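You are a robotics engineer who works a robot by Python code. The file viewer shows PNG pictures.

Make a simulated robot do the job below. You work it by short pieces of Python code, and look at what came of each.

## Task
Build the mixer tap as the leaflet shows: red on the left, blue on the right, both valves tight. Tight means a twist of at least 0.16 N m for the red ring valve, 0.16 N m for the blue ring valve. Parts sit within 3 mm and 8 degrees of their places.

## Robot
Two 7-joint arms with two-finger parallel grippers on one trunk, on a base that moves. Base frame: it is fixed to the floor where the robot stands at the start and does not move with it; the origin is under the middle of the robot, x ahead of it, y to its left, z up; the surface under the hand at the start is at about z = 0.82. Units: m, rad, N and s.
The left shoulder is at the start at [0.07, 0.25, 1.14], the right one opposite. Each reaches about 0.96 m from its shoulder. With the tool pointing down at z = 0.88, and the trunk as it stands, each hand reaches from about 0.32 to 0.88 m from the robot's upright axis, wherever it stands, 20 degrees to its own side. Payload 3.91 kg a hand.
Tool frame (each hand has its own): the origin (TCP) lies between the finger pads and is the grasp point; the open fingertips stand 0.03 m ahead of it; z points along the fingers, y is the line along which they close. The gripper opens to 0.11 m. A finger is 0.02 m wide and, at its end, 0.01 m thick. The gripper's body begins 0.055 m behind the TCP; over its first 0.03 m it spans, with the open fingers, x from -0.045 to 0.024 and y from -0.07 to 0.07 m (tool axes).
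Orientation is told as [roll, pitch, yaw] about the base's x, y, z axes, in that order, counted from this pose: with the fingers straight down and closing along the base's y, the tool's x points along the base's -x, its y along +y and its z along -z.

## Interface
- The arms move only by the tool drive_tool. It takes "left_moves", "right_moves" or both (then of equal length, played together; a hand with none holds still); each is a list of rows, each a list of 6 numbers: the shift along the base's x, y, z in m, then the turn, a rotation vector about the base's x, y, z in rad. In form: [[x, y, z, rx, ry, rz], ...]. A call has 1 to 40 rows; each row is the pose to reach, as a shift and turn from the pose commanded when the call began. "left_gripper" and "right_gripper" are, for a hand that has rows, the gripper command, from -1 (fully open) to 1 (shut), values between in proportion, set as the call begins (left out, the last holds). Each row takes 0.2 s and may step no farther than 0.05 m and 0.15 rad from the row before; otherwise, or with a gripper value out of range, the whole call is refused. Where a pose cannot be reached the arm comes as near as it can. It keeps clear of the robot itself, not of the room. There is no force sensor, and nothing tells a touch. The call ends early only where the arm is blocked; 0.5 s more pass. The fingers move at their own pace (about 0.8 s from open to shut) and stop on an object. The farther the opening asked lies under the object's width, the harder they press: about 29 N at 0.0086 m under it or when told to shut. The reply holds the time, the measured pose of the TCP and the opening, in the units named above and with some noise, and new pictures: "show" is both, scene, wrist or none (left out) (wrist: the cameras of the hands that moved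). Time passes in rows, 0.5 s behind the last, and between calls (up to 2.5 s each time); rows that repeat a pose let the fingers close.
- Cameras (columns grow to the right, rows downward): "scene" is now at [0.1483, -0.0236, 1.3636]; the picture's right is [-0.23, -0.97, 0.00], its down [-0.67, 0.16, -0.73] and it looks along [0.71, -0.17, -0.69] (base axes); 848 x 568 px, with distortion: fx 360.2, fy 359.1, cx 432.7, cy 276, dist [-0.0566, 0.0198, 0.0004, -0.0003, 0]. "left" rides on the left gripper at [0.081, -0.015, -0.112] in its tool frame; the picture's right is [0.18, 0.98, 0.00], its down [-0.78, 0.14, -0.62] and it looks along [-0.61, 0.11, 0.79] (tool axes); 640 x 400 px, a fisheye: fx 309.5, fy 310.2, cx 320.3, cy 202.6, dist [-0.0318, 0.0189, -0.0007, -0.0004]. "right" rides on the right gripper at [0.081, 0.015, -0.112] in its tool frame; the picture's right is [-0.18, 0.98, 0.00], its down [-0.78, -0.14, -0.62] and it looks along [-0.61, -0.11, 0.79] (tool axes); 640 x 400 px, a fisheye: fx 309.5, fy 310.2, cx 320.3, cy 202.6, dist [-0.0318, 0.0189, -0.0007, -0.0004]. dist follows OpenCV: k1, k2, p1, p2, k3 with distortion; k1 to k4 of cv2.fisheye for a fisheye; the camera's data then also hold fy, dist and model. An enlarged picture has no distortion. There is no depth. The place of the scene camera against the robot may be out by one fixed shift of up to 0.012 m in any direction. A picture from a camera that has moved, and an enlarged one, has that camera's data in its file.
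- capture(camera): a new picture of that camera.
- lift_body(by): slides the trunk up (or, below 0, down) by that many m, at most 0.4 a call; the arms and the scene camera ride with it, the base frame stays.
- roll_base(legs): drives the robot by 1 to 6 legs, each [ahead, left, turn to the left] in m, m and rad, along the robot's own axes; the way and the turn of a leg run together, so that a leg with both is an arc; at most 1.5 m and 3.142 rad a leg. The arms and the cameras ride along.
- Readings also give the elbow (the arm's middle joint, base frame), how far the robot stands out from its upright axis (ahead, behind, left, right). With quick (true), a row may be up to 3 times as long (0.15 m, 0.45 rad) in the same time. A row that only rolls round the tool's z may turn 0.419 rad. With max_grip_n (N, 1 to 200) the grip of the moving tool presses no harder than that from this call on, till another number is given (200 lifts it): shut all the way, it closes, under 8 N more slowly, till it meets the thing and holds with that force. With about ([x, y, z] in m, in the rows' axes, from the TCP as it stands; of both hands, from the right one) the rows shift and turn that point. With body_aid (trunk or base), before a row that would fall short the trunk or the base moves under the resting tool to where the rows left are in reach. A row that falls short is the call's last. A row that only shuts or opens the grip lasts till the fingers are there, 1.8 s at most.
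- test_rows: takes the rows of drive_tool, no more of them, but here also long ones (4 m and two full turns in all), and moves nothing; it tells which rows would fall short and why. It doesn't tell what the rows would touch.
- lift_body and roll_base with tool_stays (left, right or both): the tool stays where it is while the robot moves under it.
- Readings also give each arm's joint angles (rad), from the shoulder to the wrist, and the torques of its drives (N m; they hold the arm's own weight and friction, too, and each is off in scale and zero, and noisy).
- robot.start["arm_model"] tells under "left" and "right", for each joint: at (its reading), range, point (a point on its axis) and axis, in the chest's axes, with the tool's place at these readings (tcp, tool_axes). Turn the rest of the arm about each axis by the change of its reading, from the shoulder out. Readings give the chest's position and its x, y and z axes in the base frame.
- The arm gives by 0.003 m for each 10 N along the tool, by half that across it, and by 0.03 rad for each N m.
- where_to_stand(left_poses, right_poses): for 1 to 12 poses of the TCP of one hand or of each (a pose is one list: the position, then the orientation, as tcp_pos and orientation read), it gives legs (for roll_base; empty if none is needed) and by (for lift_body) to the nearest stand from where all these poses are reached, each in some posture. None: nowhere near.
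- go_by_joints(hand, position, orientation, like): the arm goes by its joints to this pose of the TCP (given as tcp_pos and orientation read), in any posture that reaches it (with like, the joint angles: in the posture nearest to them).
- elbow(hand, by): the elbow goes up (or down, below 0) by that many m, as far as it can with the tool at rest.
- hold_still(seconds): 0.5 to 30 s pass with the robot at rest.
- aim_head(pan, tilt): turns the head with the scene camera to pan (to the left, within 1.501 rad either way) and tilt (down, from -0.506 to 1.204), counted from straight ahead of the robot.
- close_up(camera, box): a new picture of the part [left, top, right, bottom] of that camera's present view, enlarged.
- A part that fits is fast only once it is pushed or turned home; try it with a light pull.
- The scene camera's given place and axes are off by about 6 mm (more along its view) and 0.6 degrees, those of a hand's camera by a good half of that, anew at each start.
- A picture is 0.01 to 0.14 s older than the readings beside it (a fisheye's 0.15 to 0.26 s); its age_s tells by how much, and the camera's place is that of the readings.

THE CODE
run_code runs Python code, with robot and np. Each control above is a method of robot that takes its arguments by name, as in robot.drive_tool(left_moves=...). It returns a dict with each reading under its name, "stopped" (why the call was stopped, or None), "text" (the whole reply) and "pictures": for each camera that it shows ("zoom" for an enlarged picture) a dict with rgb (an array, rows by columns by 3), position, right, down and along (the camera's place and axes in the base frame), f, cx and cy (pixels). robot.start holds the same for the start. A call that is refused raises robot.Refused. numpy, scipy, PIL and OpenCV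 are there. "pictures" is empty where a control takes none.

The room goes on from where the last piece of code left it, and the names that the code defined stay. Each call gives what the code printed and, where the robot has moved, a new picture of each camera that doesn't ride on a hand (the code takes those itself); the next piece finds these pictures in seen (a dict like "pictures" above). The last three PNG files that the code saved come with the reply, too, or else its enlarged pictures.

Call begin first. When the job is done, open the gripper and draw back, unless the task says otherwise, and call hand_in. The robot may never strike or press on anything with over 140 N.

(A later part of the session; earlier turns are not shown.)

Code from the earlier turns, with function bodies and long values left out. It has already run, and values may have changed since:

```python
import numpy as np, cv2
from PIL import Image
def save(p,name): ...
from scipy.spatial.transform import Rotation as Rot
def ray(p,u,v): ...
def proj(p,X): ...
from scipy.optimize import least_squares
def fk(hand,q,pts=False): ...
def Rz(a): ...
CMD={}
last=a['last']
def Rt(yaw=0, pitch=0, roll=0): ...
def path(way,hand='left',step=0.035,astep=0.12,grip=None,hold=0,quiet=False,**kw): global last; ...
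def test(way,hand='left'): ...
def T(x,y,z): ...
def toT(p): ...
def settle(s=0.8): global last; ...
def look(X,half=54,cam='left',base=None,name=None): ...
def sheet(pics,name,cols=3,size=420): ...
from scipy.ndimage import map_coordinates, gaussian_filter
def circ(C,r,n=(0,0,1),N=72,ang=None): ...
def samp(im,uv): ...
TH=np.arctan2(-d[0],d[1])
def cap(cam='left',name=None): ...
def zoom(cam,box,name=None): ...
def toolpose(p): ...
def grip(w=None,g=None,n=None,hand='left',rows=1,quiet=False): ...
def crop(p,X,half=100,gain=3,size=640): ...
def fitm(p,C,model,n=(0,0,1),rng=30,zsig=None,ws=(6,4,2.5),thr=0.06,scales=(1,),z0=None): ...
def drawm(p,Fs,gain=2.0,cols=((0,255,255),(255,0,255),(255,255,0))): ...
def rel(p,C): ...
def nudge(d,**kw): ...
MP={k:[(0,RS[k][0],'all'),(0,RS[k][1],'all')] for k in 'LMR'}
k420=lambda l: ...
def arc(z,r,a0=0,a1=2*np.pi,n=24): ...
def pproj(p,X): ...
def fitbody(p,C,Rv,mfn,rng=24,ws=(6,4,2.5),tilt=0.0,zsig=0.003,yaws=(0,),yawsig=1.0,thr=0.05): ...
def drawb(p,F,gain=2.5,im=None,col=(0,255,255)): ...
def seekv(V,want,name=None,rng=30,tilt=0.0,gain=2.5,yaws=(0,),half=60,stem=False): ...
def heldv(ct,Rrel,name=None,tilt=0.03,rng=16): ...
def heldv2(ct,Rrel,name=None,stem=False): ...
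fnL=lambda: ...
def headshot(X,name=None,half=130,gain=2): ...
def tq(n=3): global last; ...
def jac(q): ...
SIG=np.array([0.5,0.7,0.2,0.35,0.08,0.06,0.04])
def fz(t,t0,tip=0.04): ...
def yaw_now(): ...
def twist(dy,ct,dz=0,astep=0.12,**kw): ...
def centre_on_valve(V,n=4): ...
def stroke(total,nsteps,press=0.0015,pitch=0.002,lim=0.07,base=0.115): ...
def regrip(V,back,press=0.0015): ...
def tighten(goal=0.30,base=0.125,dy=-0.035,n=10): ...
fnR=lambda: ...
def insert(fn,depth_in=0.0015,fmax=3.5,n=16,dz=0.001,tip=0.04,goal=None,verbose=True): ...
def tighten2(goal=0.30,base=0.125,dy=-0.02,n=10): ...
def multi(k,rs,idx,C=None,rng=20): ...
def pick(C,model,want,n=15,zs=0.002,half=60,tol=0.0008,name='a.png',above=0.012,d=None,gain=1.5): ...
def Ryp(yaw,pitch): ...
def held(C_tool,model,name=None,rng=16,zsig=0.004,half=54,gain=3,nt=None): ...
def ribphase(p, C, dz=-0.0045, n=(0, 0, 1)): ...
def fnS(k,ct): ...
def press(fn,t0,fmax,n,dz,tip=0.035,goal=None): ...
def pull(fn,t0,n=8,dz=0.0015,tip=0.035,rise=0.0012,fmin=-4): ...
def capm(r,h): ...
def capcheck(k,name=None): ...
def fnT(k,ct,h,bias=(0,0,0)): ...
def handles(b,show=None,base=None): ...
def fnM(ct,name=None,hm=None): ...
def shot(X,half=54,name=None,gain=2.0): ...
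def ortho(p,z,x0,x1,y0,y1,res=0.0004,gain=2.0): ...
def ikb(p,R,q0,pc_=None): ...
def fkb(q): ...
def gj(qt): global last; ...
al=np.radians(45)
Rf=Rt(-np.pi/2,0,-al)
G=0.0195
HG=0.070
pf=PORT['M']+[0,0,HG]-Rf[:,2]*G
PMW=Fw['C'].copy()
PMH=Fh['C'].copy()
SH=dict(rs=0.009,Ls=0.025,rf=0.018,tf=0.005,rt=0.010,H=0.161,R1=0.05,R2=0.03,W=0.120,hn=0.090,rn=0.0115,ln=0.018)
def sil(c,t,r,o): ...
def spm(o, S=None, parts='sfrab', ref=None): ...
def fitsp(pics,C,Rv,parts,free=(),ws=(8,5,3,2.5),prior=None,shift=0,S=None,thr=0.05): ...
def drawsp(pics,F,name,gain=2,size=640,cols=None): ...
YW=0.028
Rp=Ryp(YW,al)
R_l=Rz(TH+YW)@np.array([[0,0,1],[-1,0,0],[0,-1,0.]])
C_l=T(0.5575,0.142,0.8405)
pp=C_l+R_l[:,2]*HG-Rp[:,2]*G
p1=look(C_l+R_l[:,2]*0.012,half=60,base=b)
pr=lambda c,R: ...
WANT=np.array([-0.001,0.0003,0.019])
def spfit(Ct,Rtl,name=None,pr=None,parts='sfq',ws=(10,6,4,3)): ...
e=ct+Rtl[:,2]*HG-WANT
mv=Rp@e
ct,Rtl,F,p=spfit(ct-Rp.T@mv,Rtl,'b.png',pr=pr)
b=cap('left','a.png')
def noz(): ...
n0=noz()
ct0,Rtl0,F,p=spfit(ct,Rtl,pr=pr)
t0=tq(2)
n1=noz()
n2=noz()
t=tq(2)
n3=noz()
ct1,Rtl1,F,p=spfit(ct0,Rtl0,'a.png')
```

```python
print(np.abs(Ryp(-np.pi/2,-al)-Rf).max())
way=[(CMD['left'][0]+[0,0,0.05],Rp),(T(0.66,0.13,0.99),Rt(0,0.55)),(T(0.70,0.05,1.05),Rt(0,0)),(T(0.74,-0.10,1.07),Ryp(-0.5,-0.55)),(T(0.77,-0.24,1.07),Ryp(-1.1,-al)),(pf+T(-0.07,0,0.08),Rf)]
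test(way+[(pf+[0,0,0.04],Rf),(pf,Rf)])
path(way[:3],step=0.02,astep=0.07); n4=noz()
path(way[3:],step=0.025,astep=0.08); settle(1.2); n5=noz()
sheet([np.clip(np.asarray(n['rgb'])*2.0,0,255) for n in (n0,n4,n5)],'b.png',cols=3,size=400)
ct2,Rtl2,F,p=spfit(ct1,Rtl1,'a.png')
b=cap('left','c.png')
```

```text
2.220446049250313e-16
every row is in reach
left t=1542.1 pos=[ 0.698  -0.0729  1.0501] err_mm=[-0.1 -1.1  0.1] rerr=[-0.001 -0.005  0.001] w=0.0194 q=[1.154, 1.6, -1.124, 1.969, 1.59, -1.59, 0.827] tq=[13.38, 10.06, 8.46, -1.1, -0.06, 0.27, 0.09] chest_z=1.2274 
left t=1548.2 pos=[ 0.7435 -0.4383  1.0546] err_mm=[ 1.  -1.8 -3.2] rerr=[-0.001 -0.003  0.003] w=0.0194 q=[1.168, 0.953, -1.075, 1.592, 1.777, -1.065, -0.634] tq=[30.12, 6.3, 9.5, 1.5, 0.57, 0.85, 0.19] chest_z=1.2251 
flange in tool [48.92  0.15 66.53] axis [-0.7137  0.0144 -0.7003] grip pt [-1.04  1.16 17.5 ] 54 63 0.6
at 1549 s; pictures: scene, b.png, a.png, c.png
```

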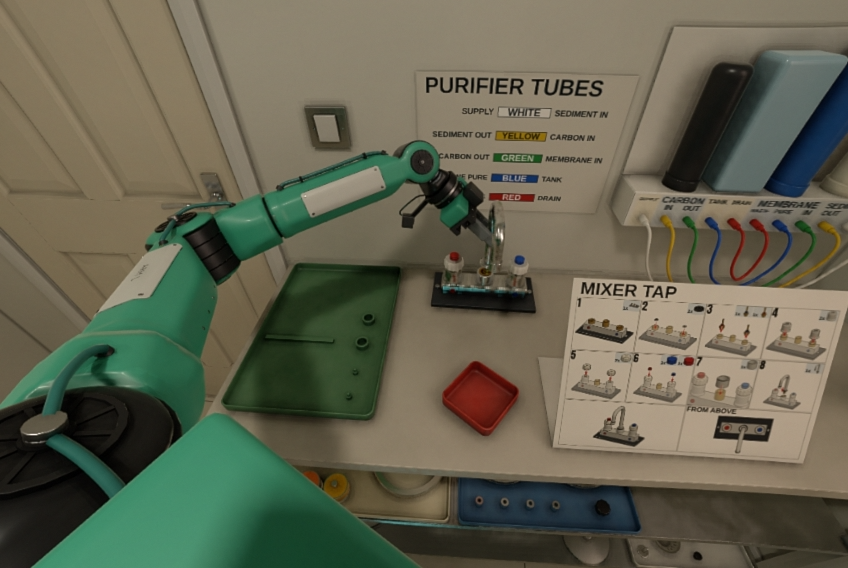

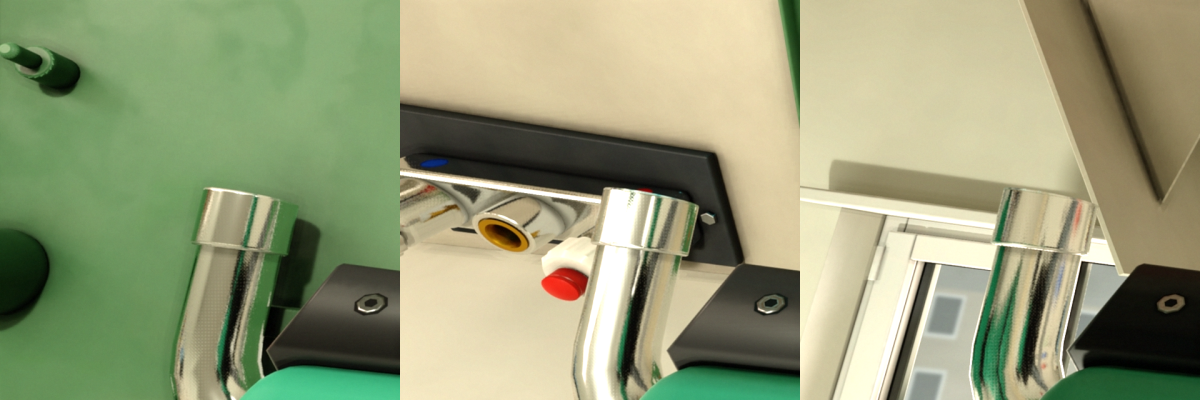

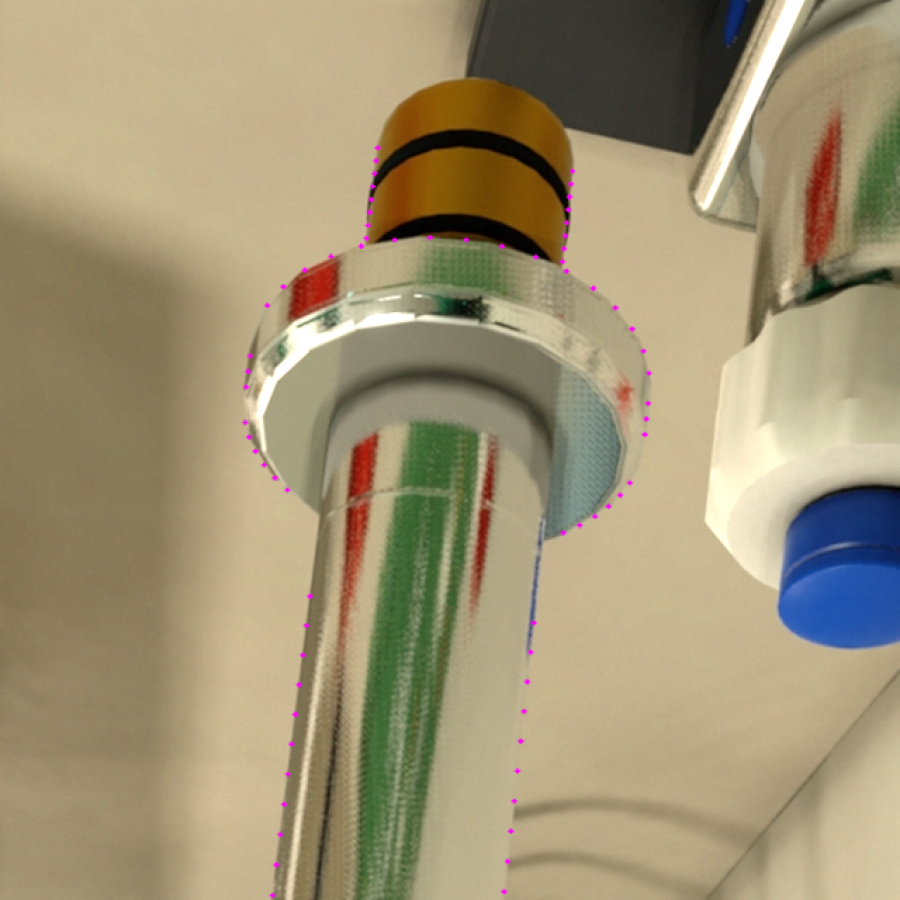

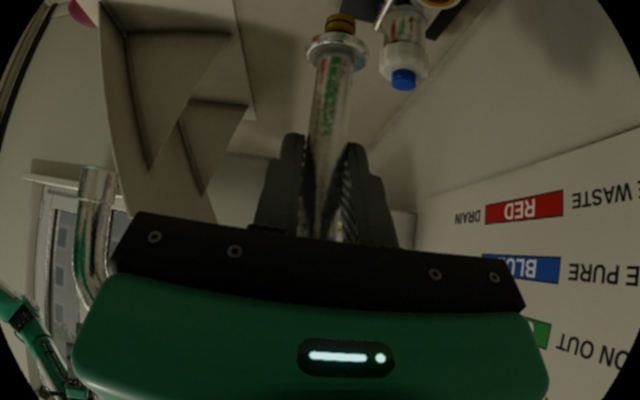

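```python
CT=np.array([0.0487,0.0002,0.0680]); RTL=Rp.T@R_l; print(RTL, toT(Rf@RTL[:,0]), toT(Rf@RTL[:,2]))
pf=PMW*[1,1,0]+[0,0,0.8945]-Rf@CT; print(toT(pf))
path([(pf+T(-0.02,0,0.05),Rf)],step=0.015,quiet=True)
path([(pf+T(0,0,0.034),Rf)],step=0.006); settle(1.2)
def both(name='a.png'):
    b=cap('left'); t,R=toolpose(b); C=t+R@CT
    pw=look(C-[0,0,0.005],half=60,base=b)
    sc=cap('scene'); ph=look(PMH+[0,0,0.02],half=70,cam='scene',base=sc)
    sheet([np.clip(np.asarray(pw['rgb'])*2.0,0,255),crop(ph,PMH+[0,0,0.02],110,2)],name,cols=2,size=720)
    return b,pw,ph
b,pw,ph=both()
save(dict(rgb=np.clip(np.asarray(zoom('scene',[400,190,570,305])['rgb'])*2.0,0,255)),'b.png')
```

```text
[[ 0.     -0.7071 -0.7071]
 [-1.      0.      0.    ]
 [ 0.      0.7071 -0.7071]] [-1. -0.  0.] [0. 0. 1.]
[ 0.8772 -0.3014  0.977 ]
left t=1552.9 pos=[ 0.8123 -0.4473  1.0104] err_mm=[ 0.4  1.2 -0.6] rerr=[ 0.    -0.002  0.003] w=0.0194 q=[1.143, 0.834, -1.061, 1.29, 1.813, -1.096, -0.864] tq=[33.68, 6.49, 8.83, 2.58, 0.62, 0.66, 0.22] chest_z=1.2283
at 1554 s; pictures: scene, a.png, b.png
```

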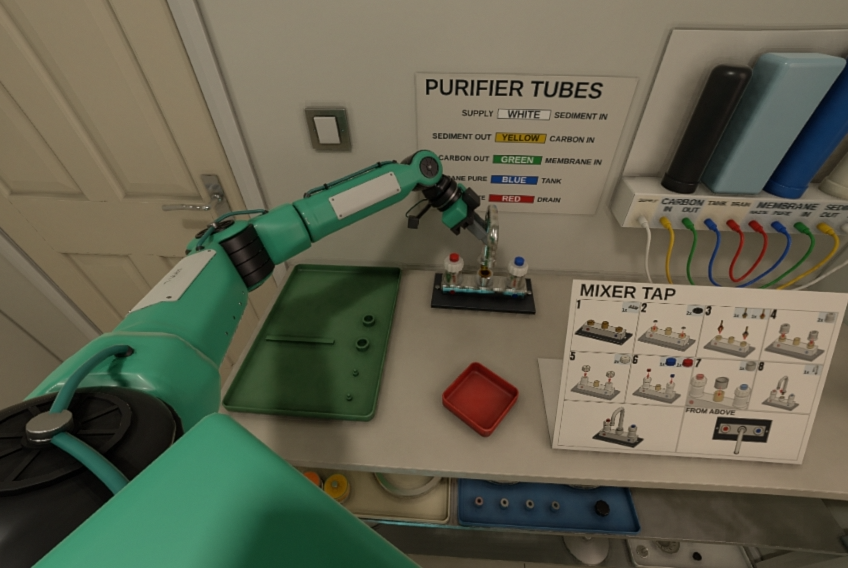

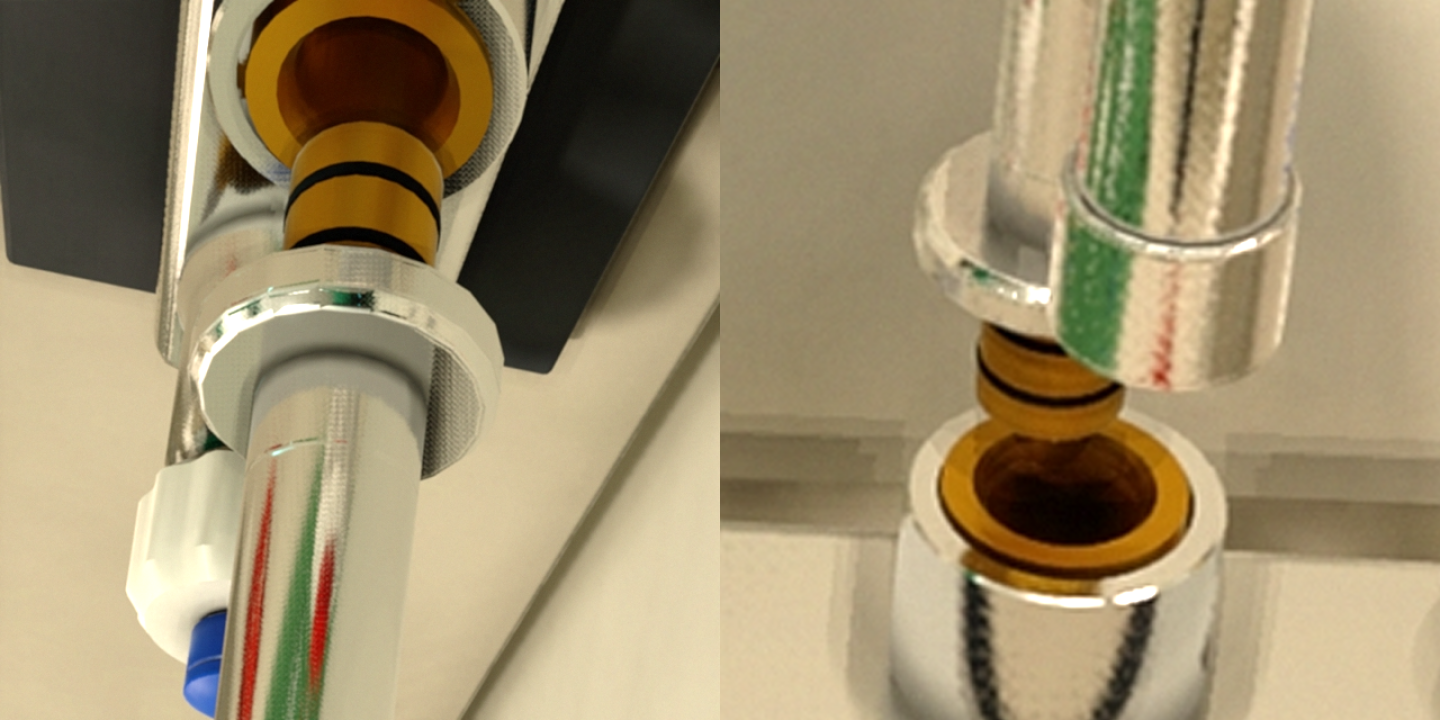

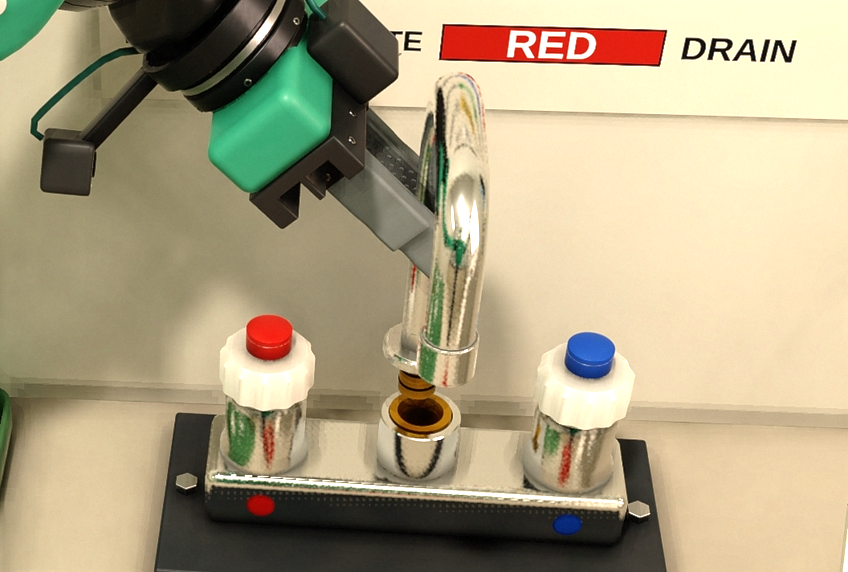

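```python
def bandfit(p,C,r=0.009,span=(-1.2,1.2),rng=14,N=30,ws=(5,3)):
    o=np.array(p['position']); az=np.arctan2(*(o-C)[[1,0]]); P,Tn=arc(0,r,az+span[0],az+span[1],N)
    L=gaussian_filter(np.asarray(p['rgb']).astype(float)[...,:1],(0.8,0.8,0)); C=np.array(C,float); D0=np.linalg.norm(C-o)
    uv=pproj(p,C+P); t=pproj(p,C+P+Tn*1e-4)-uv; t/=np.linalg.norm(t,axis=1)[:,None]; nn=np.stack([t[:,1],-t[:,0]],1)
    k=0.0016*p['f']/D0; best=None
    for dx in range(-rng,rng+1):
        for dy in range(-rng,rng+1):
            U=uv+[dx,dy]; c=np.minimum(samp(L,U+nn*k),samp(L,U-nn*k)).clip(0,70)-samp(L,U); s=c.mean()
            if best is None or s>best[0]: best=(s,dx,dy)
    _,d=ray(p,*(proj(p,C)+best[1:])); C=o+d*D0
    for w in ws:
        uv=pproj(p,C+P); s=np.arange(-w,w+.01,0.25); V=samp(gaussian_filter(L,(k/4,k/4,0)),uv[:,None]+nn[:,None]*s[None,:,None])[...,0]; j=V.argmin(1); ok=(j>0)&(j<len(s)-1); e=uv+nn*s[j][:,None]
        def f(x):
            r_=np.sum((pproj(p,x+P[ok])-e[ok])*nn[ok],1); return np.r_[np.sign(r_)*np.sqrt(np.log1p(r_**2)),(np.linalg.norm(x-o)-D0)/0.0003]
        C=least_squares(f,C,x_scale=0.001).x
    return dict(C=C,X=C+P,n=int(ok.sum()),score=best[0])
ZR=-0.0185
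def offs(b,pw,ph,name='a.png',wside='all',hside=(-0.2,1)):
    t,R=toolpose(b); C=t+R@CT+[0,0,ZR]
    Gw=fitm(pw,PMW,[(0,MP['M'][0][1],wside),(0,MP['M'][1][1],wside)],rng=16,zsig=0.001); Gh=fitm(ph,PMH,[(0,MP['M'][0][1],hside),(0,MP['M'][1][1],hside)],rng=10,zsig=0.0005,ws=(4,3,2))
    Bw=bandfit(pw,C,rng=12); Bh=bandfit(ph,C-Gw['C']+Gh['C'],rng=12,span=(-1.25,0.9),ws=(3,2))
    A=np.zeros((3,3)); y=np.zeros(3); res=[]
    for p,G_,B in ((pw,Gw,Bw),(ph,Gh,Bh)):
        o=np.array(p['position']); d=B['C']-o; d/=np.linalg.norm(d); M=np.eye(3)-np.outer(d,d); A+=M; y+=M@(B['C']-G_['C']); res.append((M,B['C']-G_['C']))
    D=np.linalg.solve(A,y)
    print('ring over port, mm',np.round(toT(D)*1000,2),'miss',[round(1000*np.linalg.norm(M@(D-v)),2) for M,v in res],'wrist alone',np.round(toT(res[0][1])*1000,2),Gw['inl'],Gh['inl'],Bw['n'],Bh['n'])
    i1=drawb(pw,Bw,im=drawm(pw,[Gw],2),col=(255,0,255)); q=crop(ph,Gh['C']+[0,0,0.01],80,1); i2=drawb(q,Bh,2,col=(255,0,255))
    i2=drawb(q,dict(X=np.r_[circ(Gh['C'],MP['M'][0][1],(0,0,1),40),circ(Gh['C'],MP['M'][1][1],(0,0,1),40)]),im=i2)
    sheet([i1,i2],name,cols=2,size=720)
    return D
D=offs(b,pw,ph)
```

```text
Traceback (most recent call last):
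  File "code135", line 31, in <module>
    D=offs(b,pw,ph)
  File "code135", line 21, in offs
    Bw=bandfit(pw,C,rng=12); Bh=bandfit(ph,C-Gw['C']+Gh['C'],rng=12,span=(-1.25,0.9),ws=(3,2))
  File "code135", line 8, in bandfit
    U=uv+[dx,dy]; c=np.minimum(samp(L,U+nn*k),samp(L,U-nn*k)).clip(0,70)-samp(L,U); s=c.mean()
                               ~~~~^^^^^^^^^^
  File "code19", line 23, in samp
    return np.stack([map_coordinates(im[...,c],[uv[...,1],uv[...,0]],order=1,mode='nearest') for c in range(3)],-1)
                                     ~~^^^^^^^
IndexError: index 1 is out of bounds for axis 2 with size 1
at 1554 s; pictures: none, as the robot has not moved
```

```python
_samp=samp
def samp(im,uv): return np.stack([map_coordinates(im[...,c],[uv[...,1],uv[...,0]],order=1,mode='nearest') for c in range(im.shape[-1])],-1)
D=offs(b,pw,ph)
```

```text
ring over port, mm [ 1.04  3.18 19.5 ] miss [np.float64(0.07), np.float64(0.07)] wrist alone [ 1.42 -0.73 16.15] 110 63 30 30
at 1554 s; pictures: a.png
```

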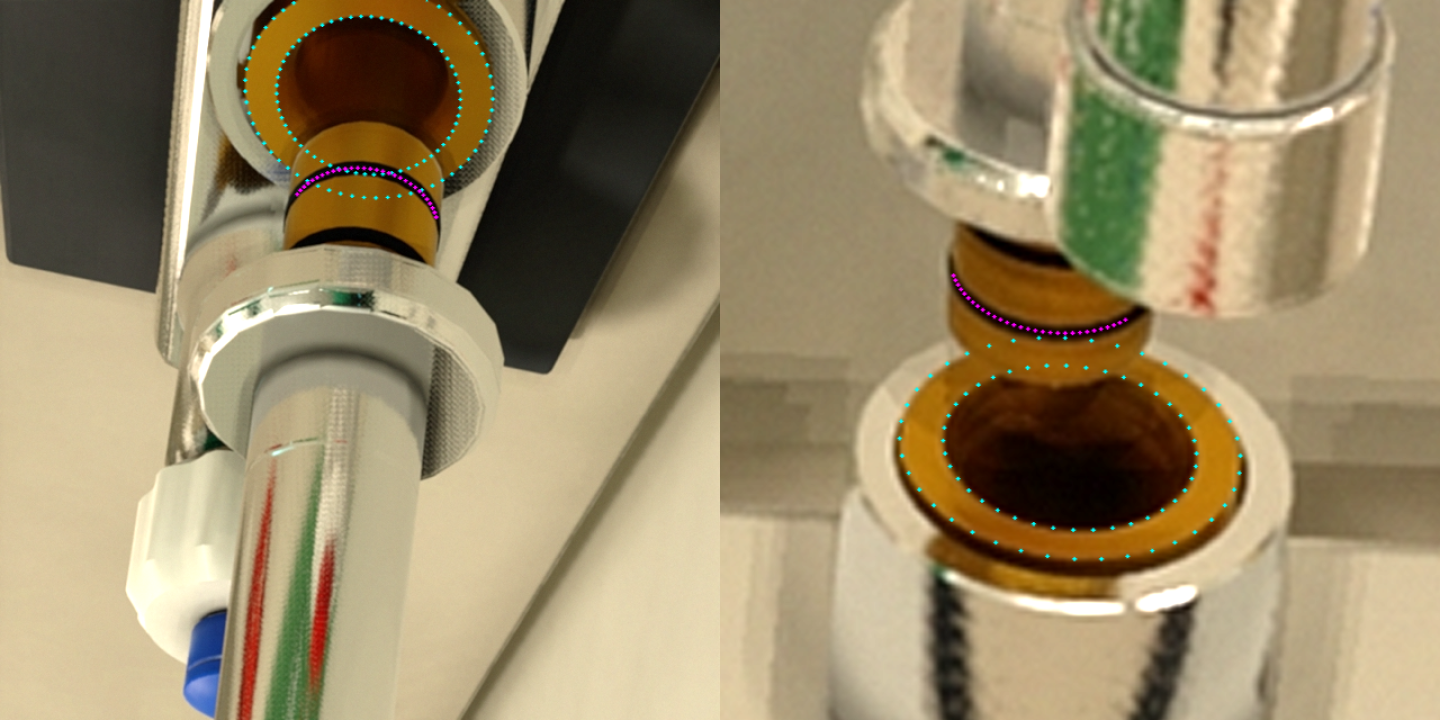

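```python
nudge(-D*[1,1,0]+[0,0,-0.006],step=0.004); settle(1.2)
b,pw,ph=both(); D=offs(b,pw,ph)
pz=zoom('scene',[415,195,557,290])
Gh=fitm(pz,PMH,[(0,MP['M'][0][1],(-0.2,1)),(0,MP['M'][1][1],(-0.2,1))],rng=10,zsig=0.0005,ws=(4,3,2))
C0=Gh['C']+D-[0,0,ZR]; Rv=Rf@RTL
P,Tn=spm(Rv.T@(np.array(pz['position'])-C0),SH,'sfrab')
im=drawb(pz,dict(X=C0+P@Rv.T),1.6,col=(255,0,255)); Image.fromarray(cv2.resize(im[:,250:600],None,fx=2,fy=2,interpolation=cv2.INTER_CUBIC)).save('b.png')
```

```text
left t=1554.9 pos=[ 0.8105 -0.4499  1.0041] err_mm=[ 0.2  1.5 -0.9] rerr=[ 0.    -0.002  0.006] w=0.0194 q=[1.134, 0.827, -1.061, 1.286, 1.81, -1.087, -0.866] tq=[34.05, 6.37, 8.82, 2.35, 0.64, 0.6, 0.2] chest_z=1.2283 
ring over port, mm [-0.07  0.76 13.12] miss [np.float64(0.07), np.float64(0.07)] wrist alone [ 0.27 -2.87 10.01] 117 62 30 30
at 1556 s; pictures: scene, a.png, b.png
```

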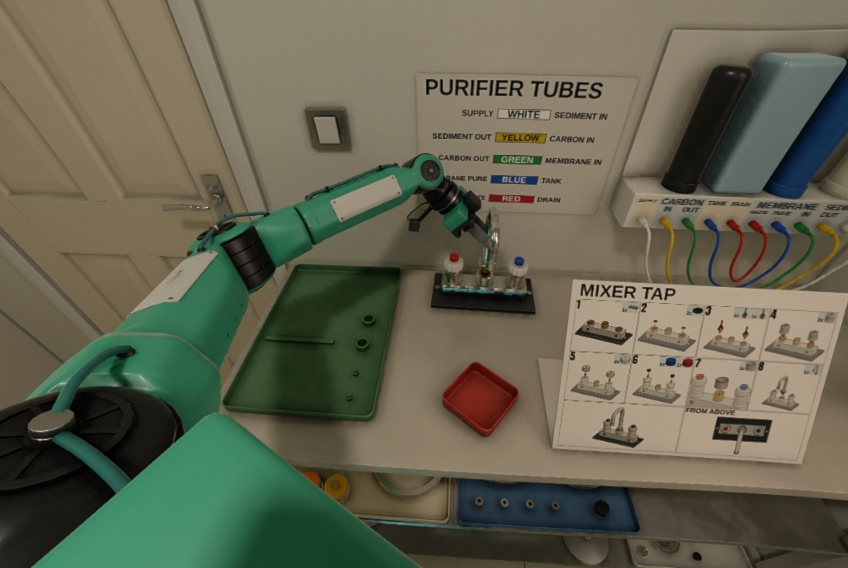

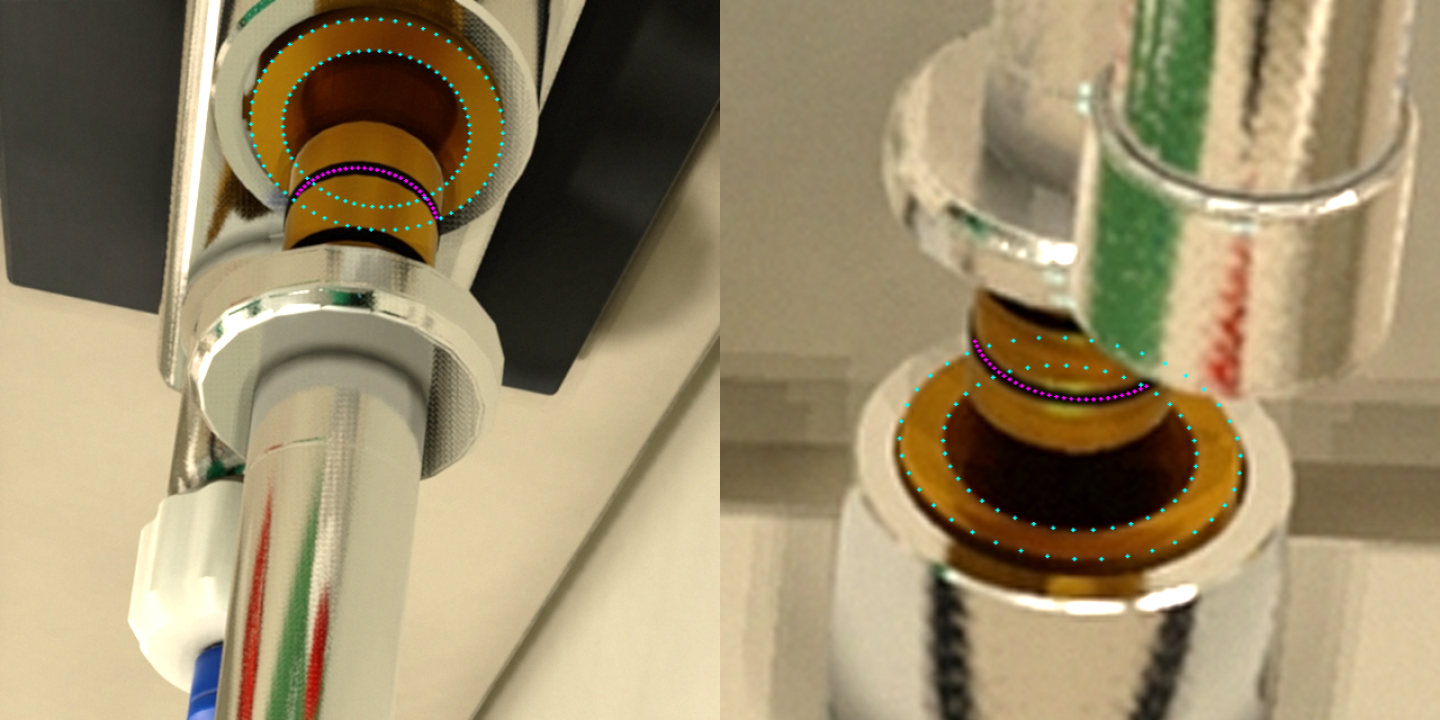

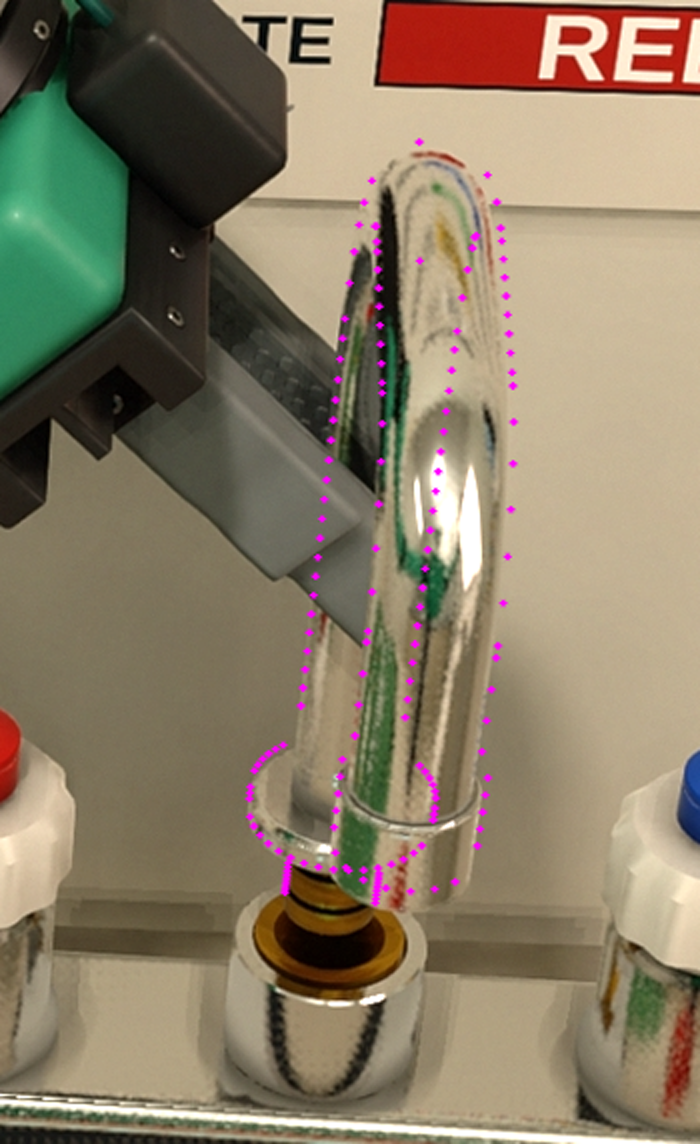

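```python
PT=CT+RTL[:,2]*(-0.018)
def fs(t,t0,pt=None):
    pt=PT if pt is None else pt
    q=last['left_joint angles']; J=jac(q); pos,R=fk('left',q); r=R@pt
    Jv=J[:3]+np.cross(J[3:].T,r).T; Rc=np.array(last['chest axes']).T
    F=np.linalg.lstsq((Jv.T/SIG[:,None]),(-(t-t0)/SIG),rcond=None)[0]; return np.round(toT(Rc@F),1)
def tqp(n=2):
    global last
    a=[];P=[]
    for i in range(n): last=robot.hold_still(seconds=0.5); a.append(last['left_joint torques']); P.append(last['left_tcp_pos'])
    return np.mean(a,0),np.mean(P,0)
nudge(-D*[.7,.7,0]+[0,0,-0.004],step=0.004); settle(1.0)
b,pw,ph=both(); D=offs(b,pw,ph)
t0,P0=tqp(4); Z0=P0[2]-(D[2]-ZR); print('tcp z when home',Z0)
nudge(-D*[.5,.5,0]+[0,0,-0.002],quiet=True)
for i in range(8):
    t,P=tqp(); f=fs(t,t0); print(i,'cmd',np.round(toT(CMD['left'][0]),4),'left to go',round((P[2]-Z0)*1000,1),'F',f)
    if f[2]>4 or i==7: break
    nudge(T(f[0],f[1],0)*0.0002+[0,0,-0.0015],quiet=True)
b,pw,ph=both('b.png')
```

```text
left t=1556.9 pos=[ 0.81   -0.4508  0.9998] err_mm=[-0.2  1.2 -1.2] rerr=[ 0.    -0.002  0.006] w=0.0194 q=[1.129, 0.824, -1.061, 1.283, 1.808, -1.084, -0.871] tq=[33.94, 6.02, 8.69, 2.33, 0.52, 0.7, 0.24] chest_z=1.2283 
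ring over port, mm [ 0.16  0.28 10.17] miss [np.float64(0.67), np.float64(0.67)] wrist alone [ 0.29 -3.98  5.87] 119 34 30 30
tcp z when home 0.9711296858367413
0 cmd [ 0.8761 -0.3052  0.999 ] left to go 27.1 F [-0. -0. -0.]
1 cmd [ 0.8761 -0.3052  0.9975] left to go 27.1 F [-0. -0.  0.]
2 cmd [ 0.8761 -0.3052  0.996 ] left to go 25.4 F [ 0.1  0.  -0. ]
3 cmd [ 0.8761 -0.3052  0.9945] left to go 22.9 F [0.  0.1 0.2]
4 cmd [ 0.8761 -0.3052  0.993 ] left to go 22.0 F [-0.   0.4 -0.1]
5 cmd [ 0.8761 -0.3051  0.9915] left to go 20.1 F [0.1 1.  0.3]
6 cmd [ 0.8761 -0.3049  0.99  ] left to go 19.6 F [-0.6  1.2  0.6]
7 cmd [ 0.876  -0.3047  0.9885] left to go 17.4 F [0.  0.1 0.2]
at 1572 s; pictures: scene, a.png, b.png
```

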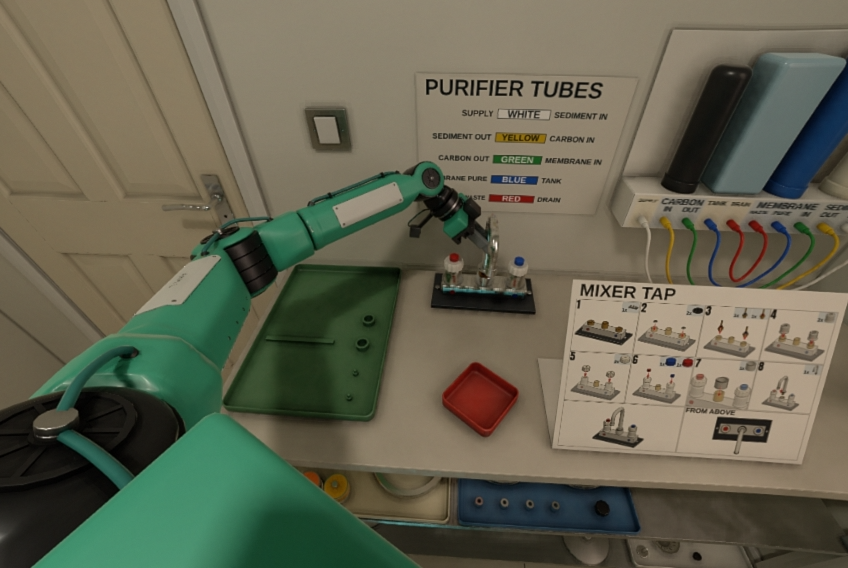

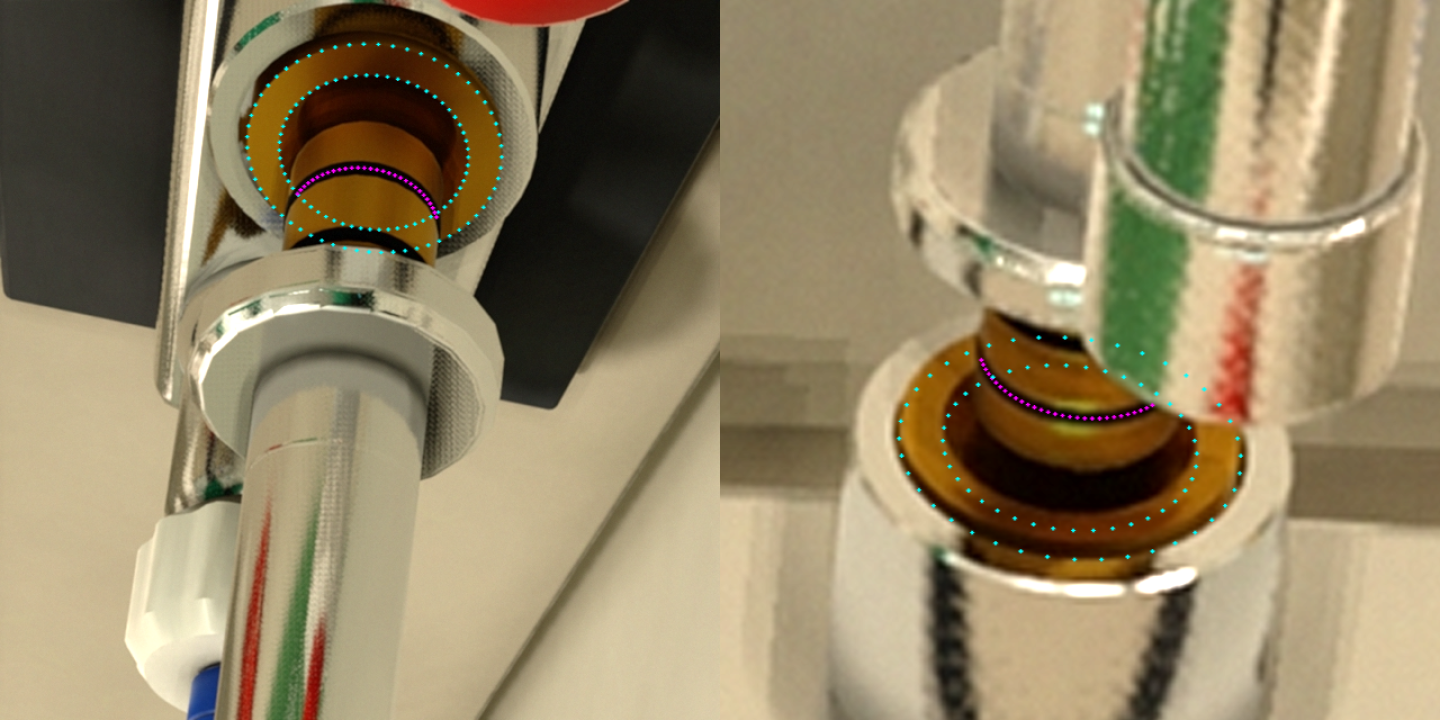

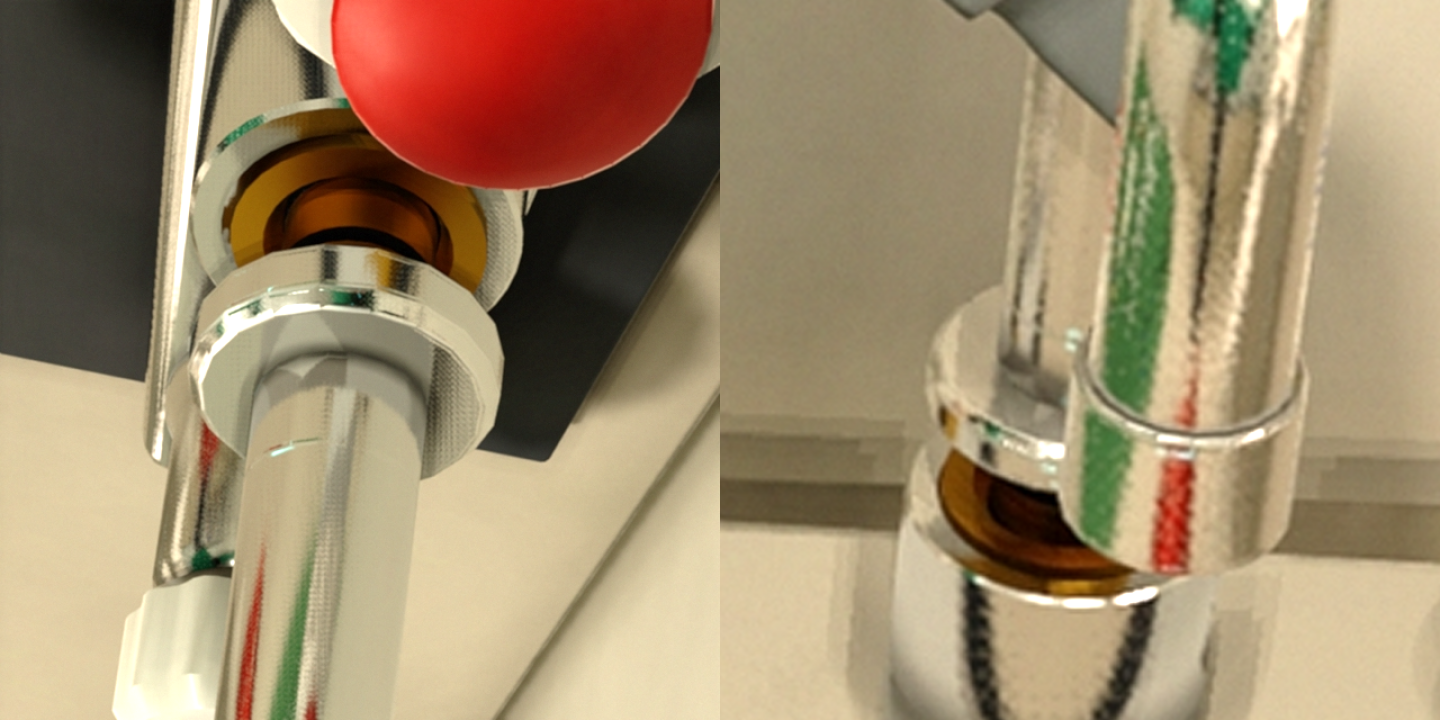

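```python
Z0=0.9722
def down(n,fmax,dz=0.0015,k=0.0002):
    for i in range(n+1):
        t,P=tqp(); f=fs(t,t0); print(i,'cmd',np.round(toT(CMD['left'][0]),4),'left to go',round((P[2]-Z0)*1000,1),'F',f,'q7 tq',round(t[6]-t0[6],2))
        if f[2]>fmax or i==n: break
        nudge(np.clip(T(f[0],f[1],0)*k,-0.0005,0.0005)+[0,0,-dz],quiet=True)
    return f
down(16,7)
b,pw,ph=both('a.png')
```

```text
0 cmd [ 0.876  -0.3047  0.9885] left to go 16.3 F [0.1 0.  0.1] q7 tq 0.02
1 cmd [ 0.876  -0.3047  0.987 ] left to go 14.2 F [ 0.2  0.5 -0.2] q7 tq 0.01
2 cmd [ 0.8761 -0.3046  0.9855] left to go 14.3 F [ 0.1 -0.1  0.1] q7 tq 0.01
3 cmd [ 0.8761 -0.3046  0.984 ] left to go 13.9 F [-0.7  0.8  0.5] q7 tq -0.04
4 cmd [ 0.876  -0.3044  0.9825] left to go 11.6 F [-0.   0.   0.2] q7 tq -0.0
5 cmd [ 0.876  -0.3044  0.981 ] left to go 12.1 F [0.1 0.  0.1] q7 tq 0.01
6 cmd [ 0.876  -0.3044  0.9795] left to go 8.8 F [ 0.1 -0.   0.1] q7 tq -0.01
7 cmd [ 0.876  -0.3044  0.978 ] left to go 6.5 F [-0.2 -0.4 -0.1] q7 tq -0.04
8 cmd [ 0.876  -0.3045  0.9765] left to go 5.0 F [-0.6  0.1  0.6] q7 tq -0.02
9 cmd [ 0.8758 -0.3045  0.975 ] left to go 2.6 F [-1.  -1.3 -1.1] q7 tq 0.18
10 cmd [ 0.8756 -0.3047  0.9735] left to go 2.6 F [-1.1 -0.1  1. ] q7 tq 0.25
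11 cmd [ 0.8754 -0.3048  0.972 ] left to go 2.5 F [-2.   0.9  4.6] q7 tq 0.17
12 cmd [ 0.875  -0.3046  0.9705] left to go 2.5 F [-2.   1.1  6.3] q7 tq 0.22
13 cmd [ 0.8746 -0.3044  0.969 ] left to go 2.5 F [-2.2  0.6  9.4] q7 tq 0.06
at 1593 s; pictures: scene, a.png
```

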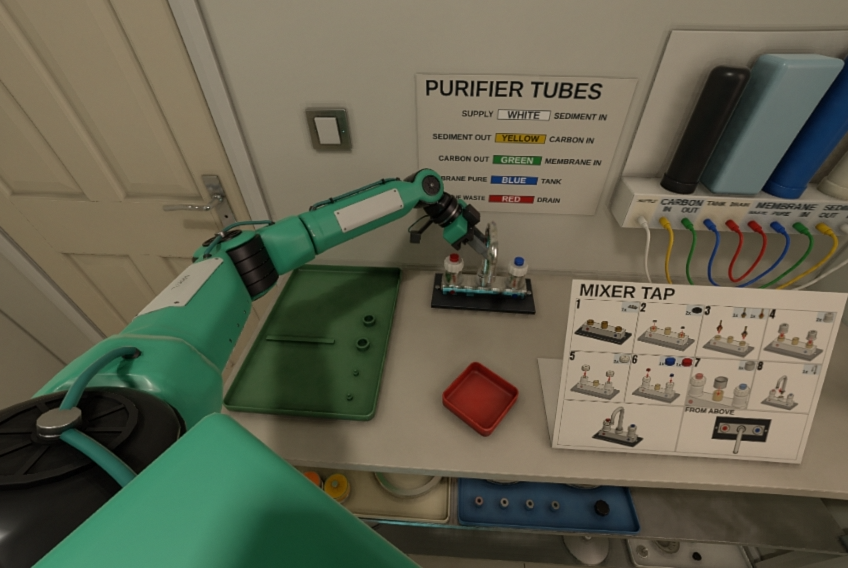

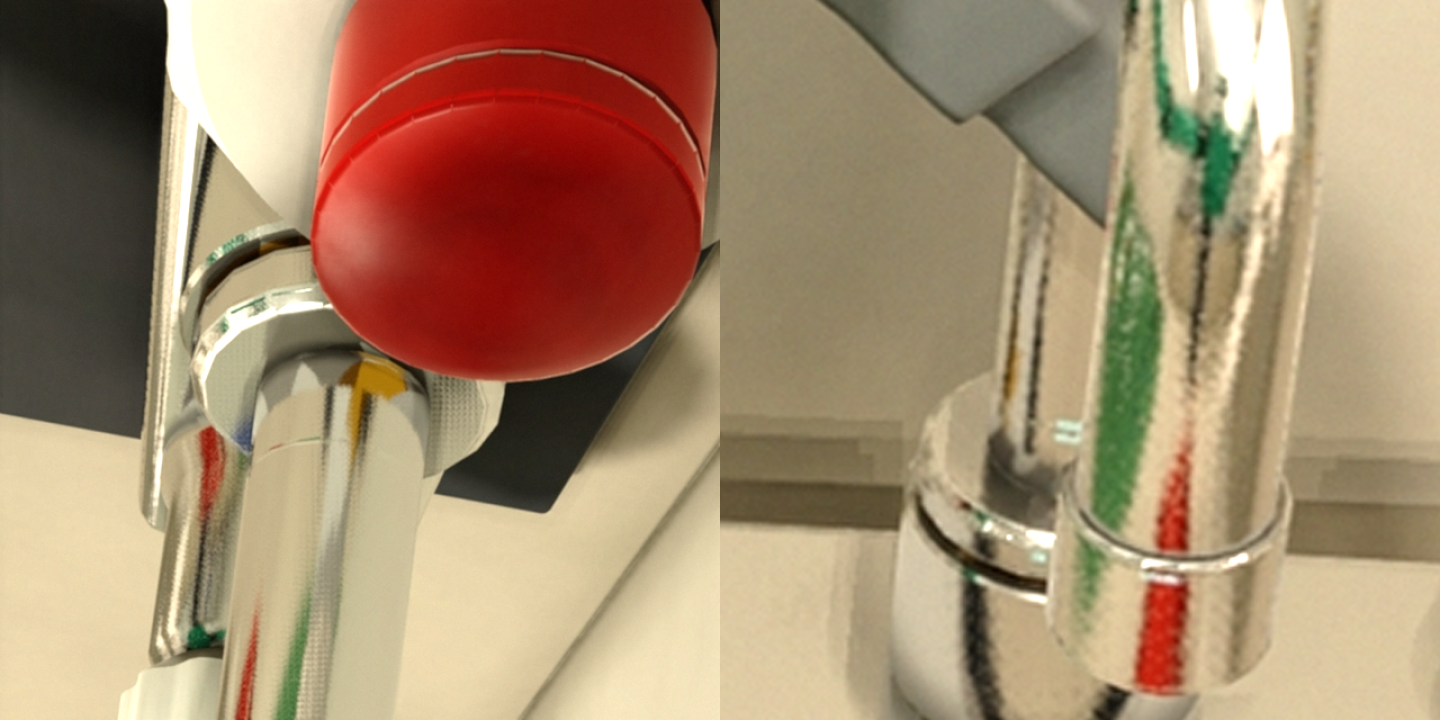

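```python
def gap(): 
    p=zoom('left',[290,10,350,70]); return np.clip(np.asarray(p['rgb'])*2.2,0,255)
GI=[gap()]
for j in range(5):
    nudge([0,0,-0.0015],quiet=True); t,P=tqp(); f=fs(t,t0); print('cmd',np.round(toT(CMD['left'][0]),4),'meas',np.round(toT(P),4),'left to go',round((P[2]-Z0)*1000,1),'F',f,np.round(t-t0,2)); GI.append(gap())
    if f[2]>19: break
sheet(GI,'a.png',cols=3,size=480)
```

```text
cmd [ 0.8746 -0.3044  0.9675] meas [ 0.8745 -0.3034  0.9747] left to go 2.5 F [-1.1  1.5 11.4] [-10.57   0.18  -4.31  -1.92  -1.14  -0.52   0.12]
cmd [ 0.8746 -0.3044  0.966 ] meas [ 0.8745 -0.3034  0.9746] left to go 2.4 F [-1.3  1.3 14.7] [-13.44  -0.23  -5.67  -2.5   -1.61  -0.8    0.21]
cmd [ 0.8746 -0.3044  0.9645] meas [ 0.8745 -0.3034  0.9746] left to go 2.4 F [-0.2  1.7 17.9] [-17.78  -0.91  -6.96  -2.33  -1.5   -1.43  -0.1 ]
cmd [ 0.8746 -0.3044  0.963 ] meas [ 0.8744 -0.3034  0.9746] left to go 2.4 F [-0.2  1.6 19.5] [-19.21  -1.32  -7.67  -2.64  -1.78  -1.59   0.01]
at 1598 s; pictures: scene, a.png
```

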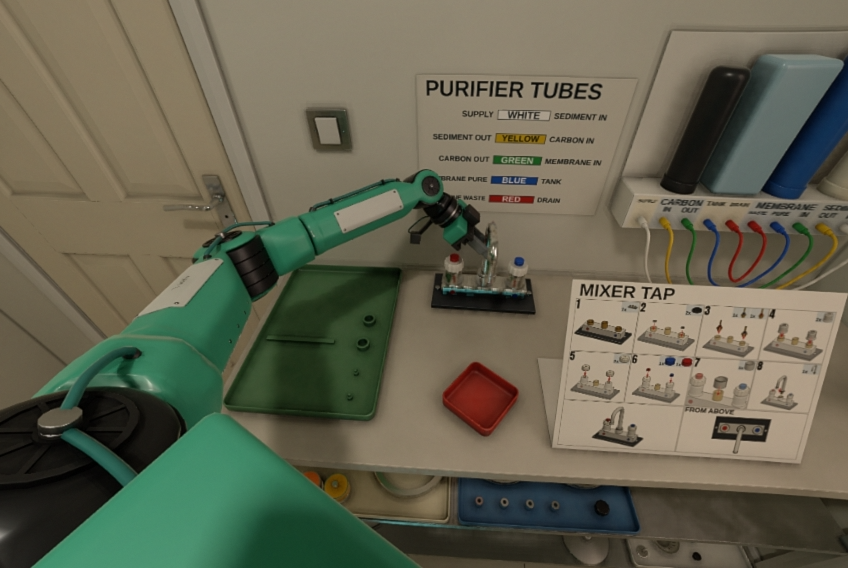

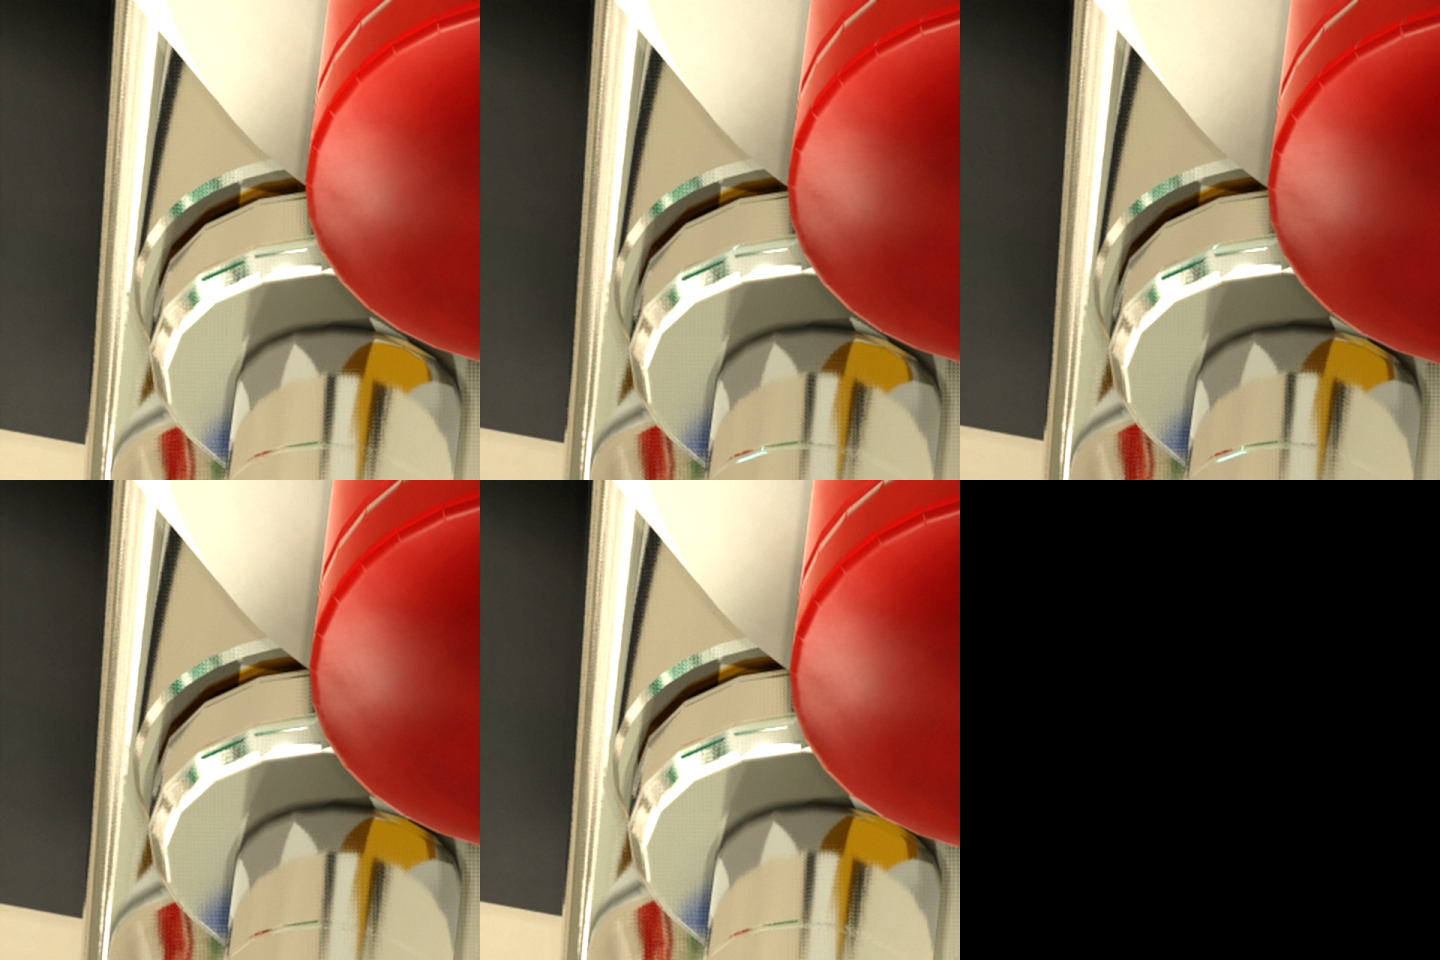

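```python
nudge([0,0,0.010],step=0.003,quiet=True); GI=[]
for j in range(7):
    t,P=tqp(); f=fs(t,t0); print('cmd',np.round(toT(CMD['left'][0]),4),'meas',np.round(toT(P),4),'left to go',round((P[2]-Z0)*1000,1),'F',f,np.round(t-t0,2)); GI.append(gap())
    if f[2]<-5 or P[2]-Z0>0.005 or j==6: break
    nudge([0,0,0.0015],quiet=True)
sheet(GI,'a.png',cols=4,size=400)
```

```text
cmd [ 0.8746 -0.3044  0.973 ] meas [ 0.8744 -0.3034  0.9746] left to go 2.4 F [ 2.3 -1.4  3.9] [-4.91  1.01 -2.31 -0.17 -0.23 -1.04  0.19]
cmd [ 0.8746 -0.3044  0.9745] meas [ 0.8744 -0.3034  0.9746] left to go 2.4 F [ 2.6 -1.3  2.7] [-3.34  0.97 -1.96  0.41 -0.18 -0.89  0.4 ]
cmd [ 0.8746 -0.3044  0.976 ] meas [ 0.8744 -0.3034  0.9746] left to go 2.4 F [ 3.2 -2.  -0.9] [-0.2   0.79 -0.66  0.95  0.18 -0.79  0.44]
cmd [ 0.8746 -0.3044  0.9775] meas [ 0.8744 -0.3034  0.9747] left to go 2.5 F [ 3.4 -1.7 -4.1] [ 2.72  0.96  0.66  1.5   0.61 -0.49  0.41]
cmd [ 0.8746 -0.3044  0.979 ] meas [ 0.8744 -0.3034  0.9747] left to go 2.5 F [ 3.5 -1.3 -5.8] [ 3.55  0.89  1.55  1.72  1.02 -0.35  0.24]
at 1606 s; pictures: scene, a.png
```

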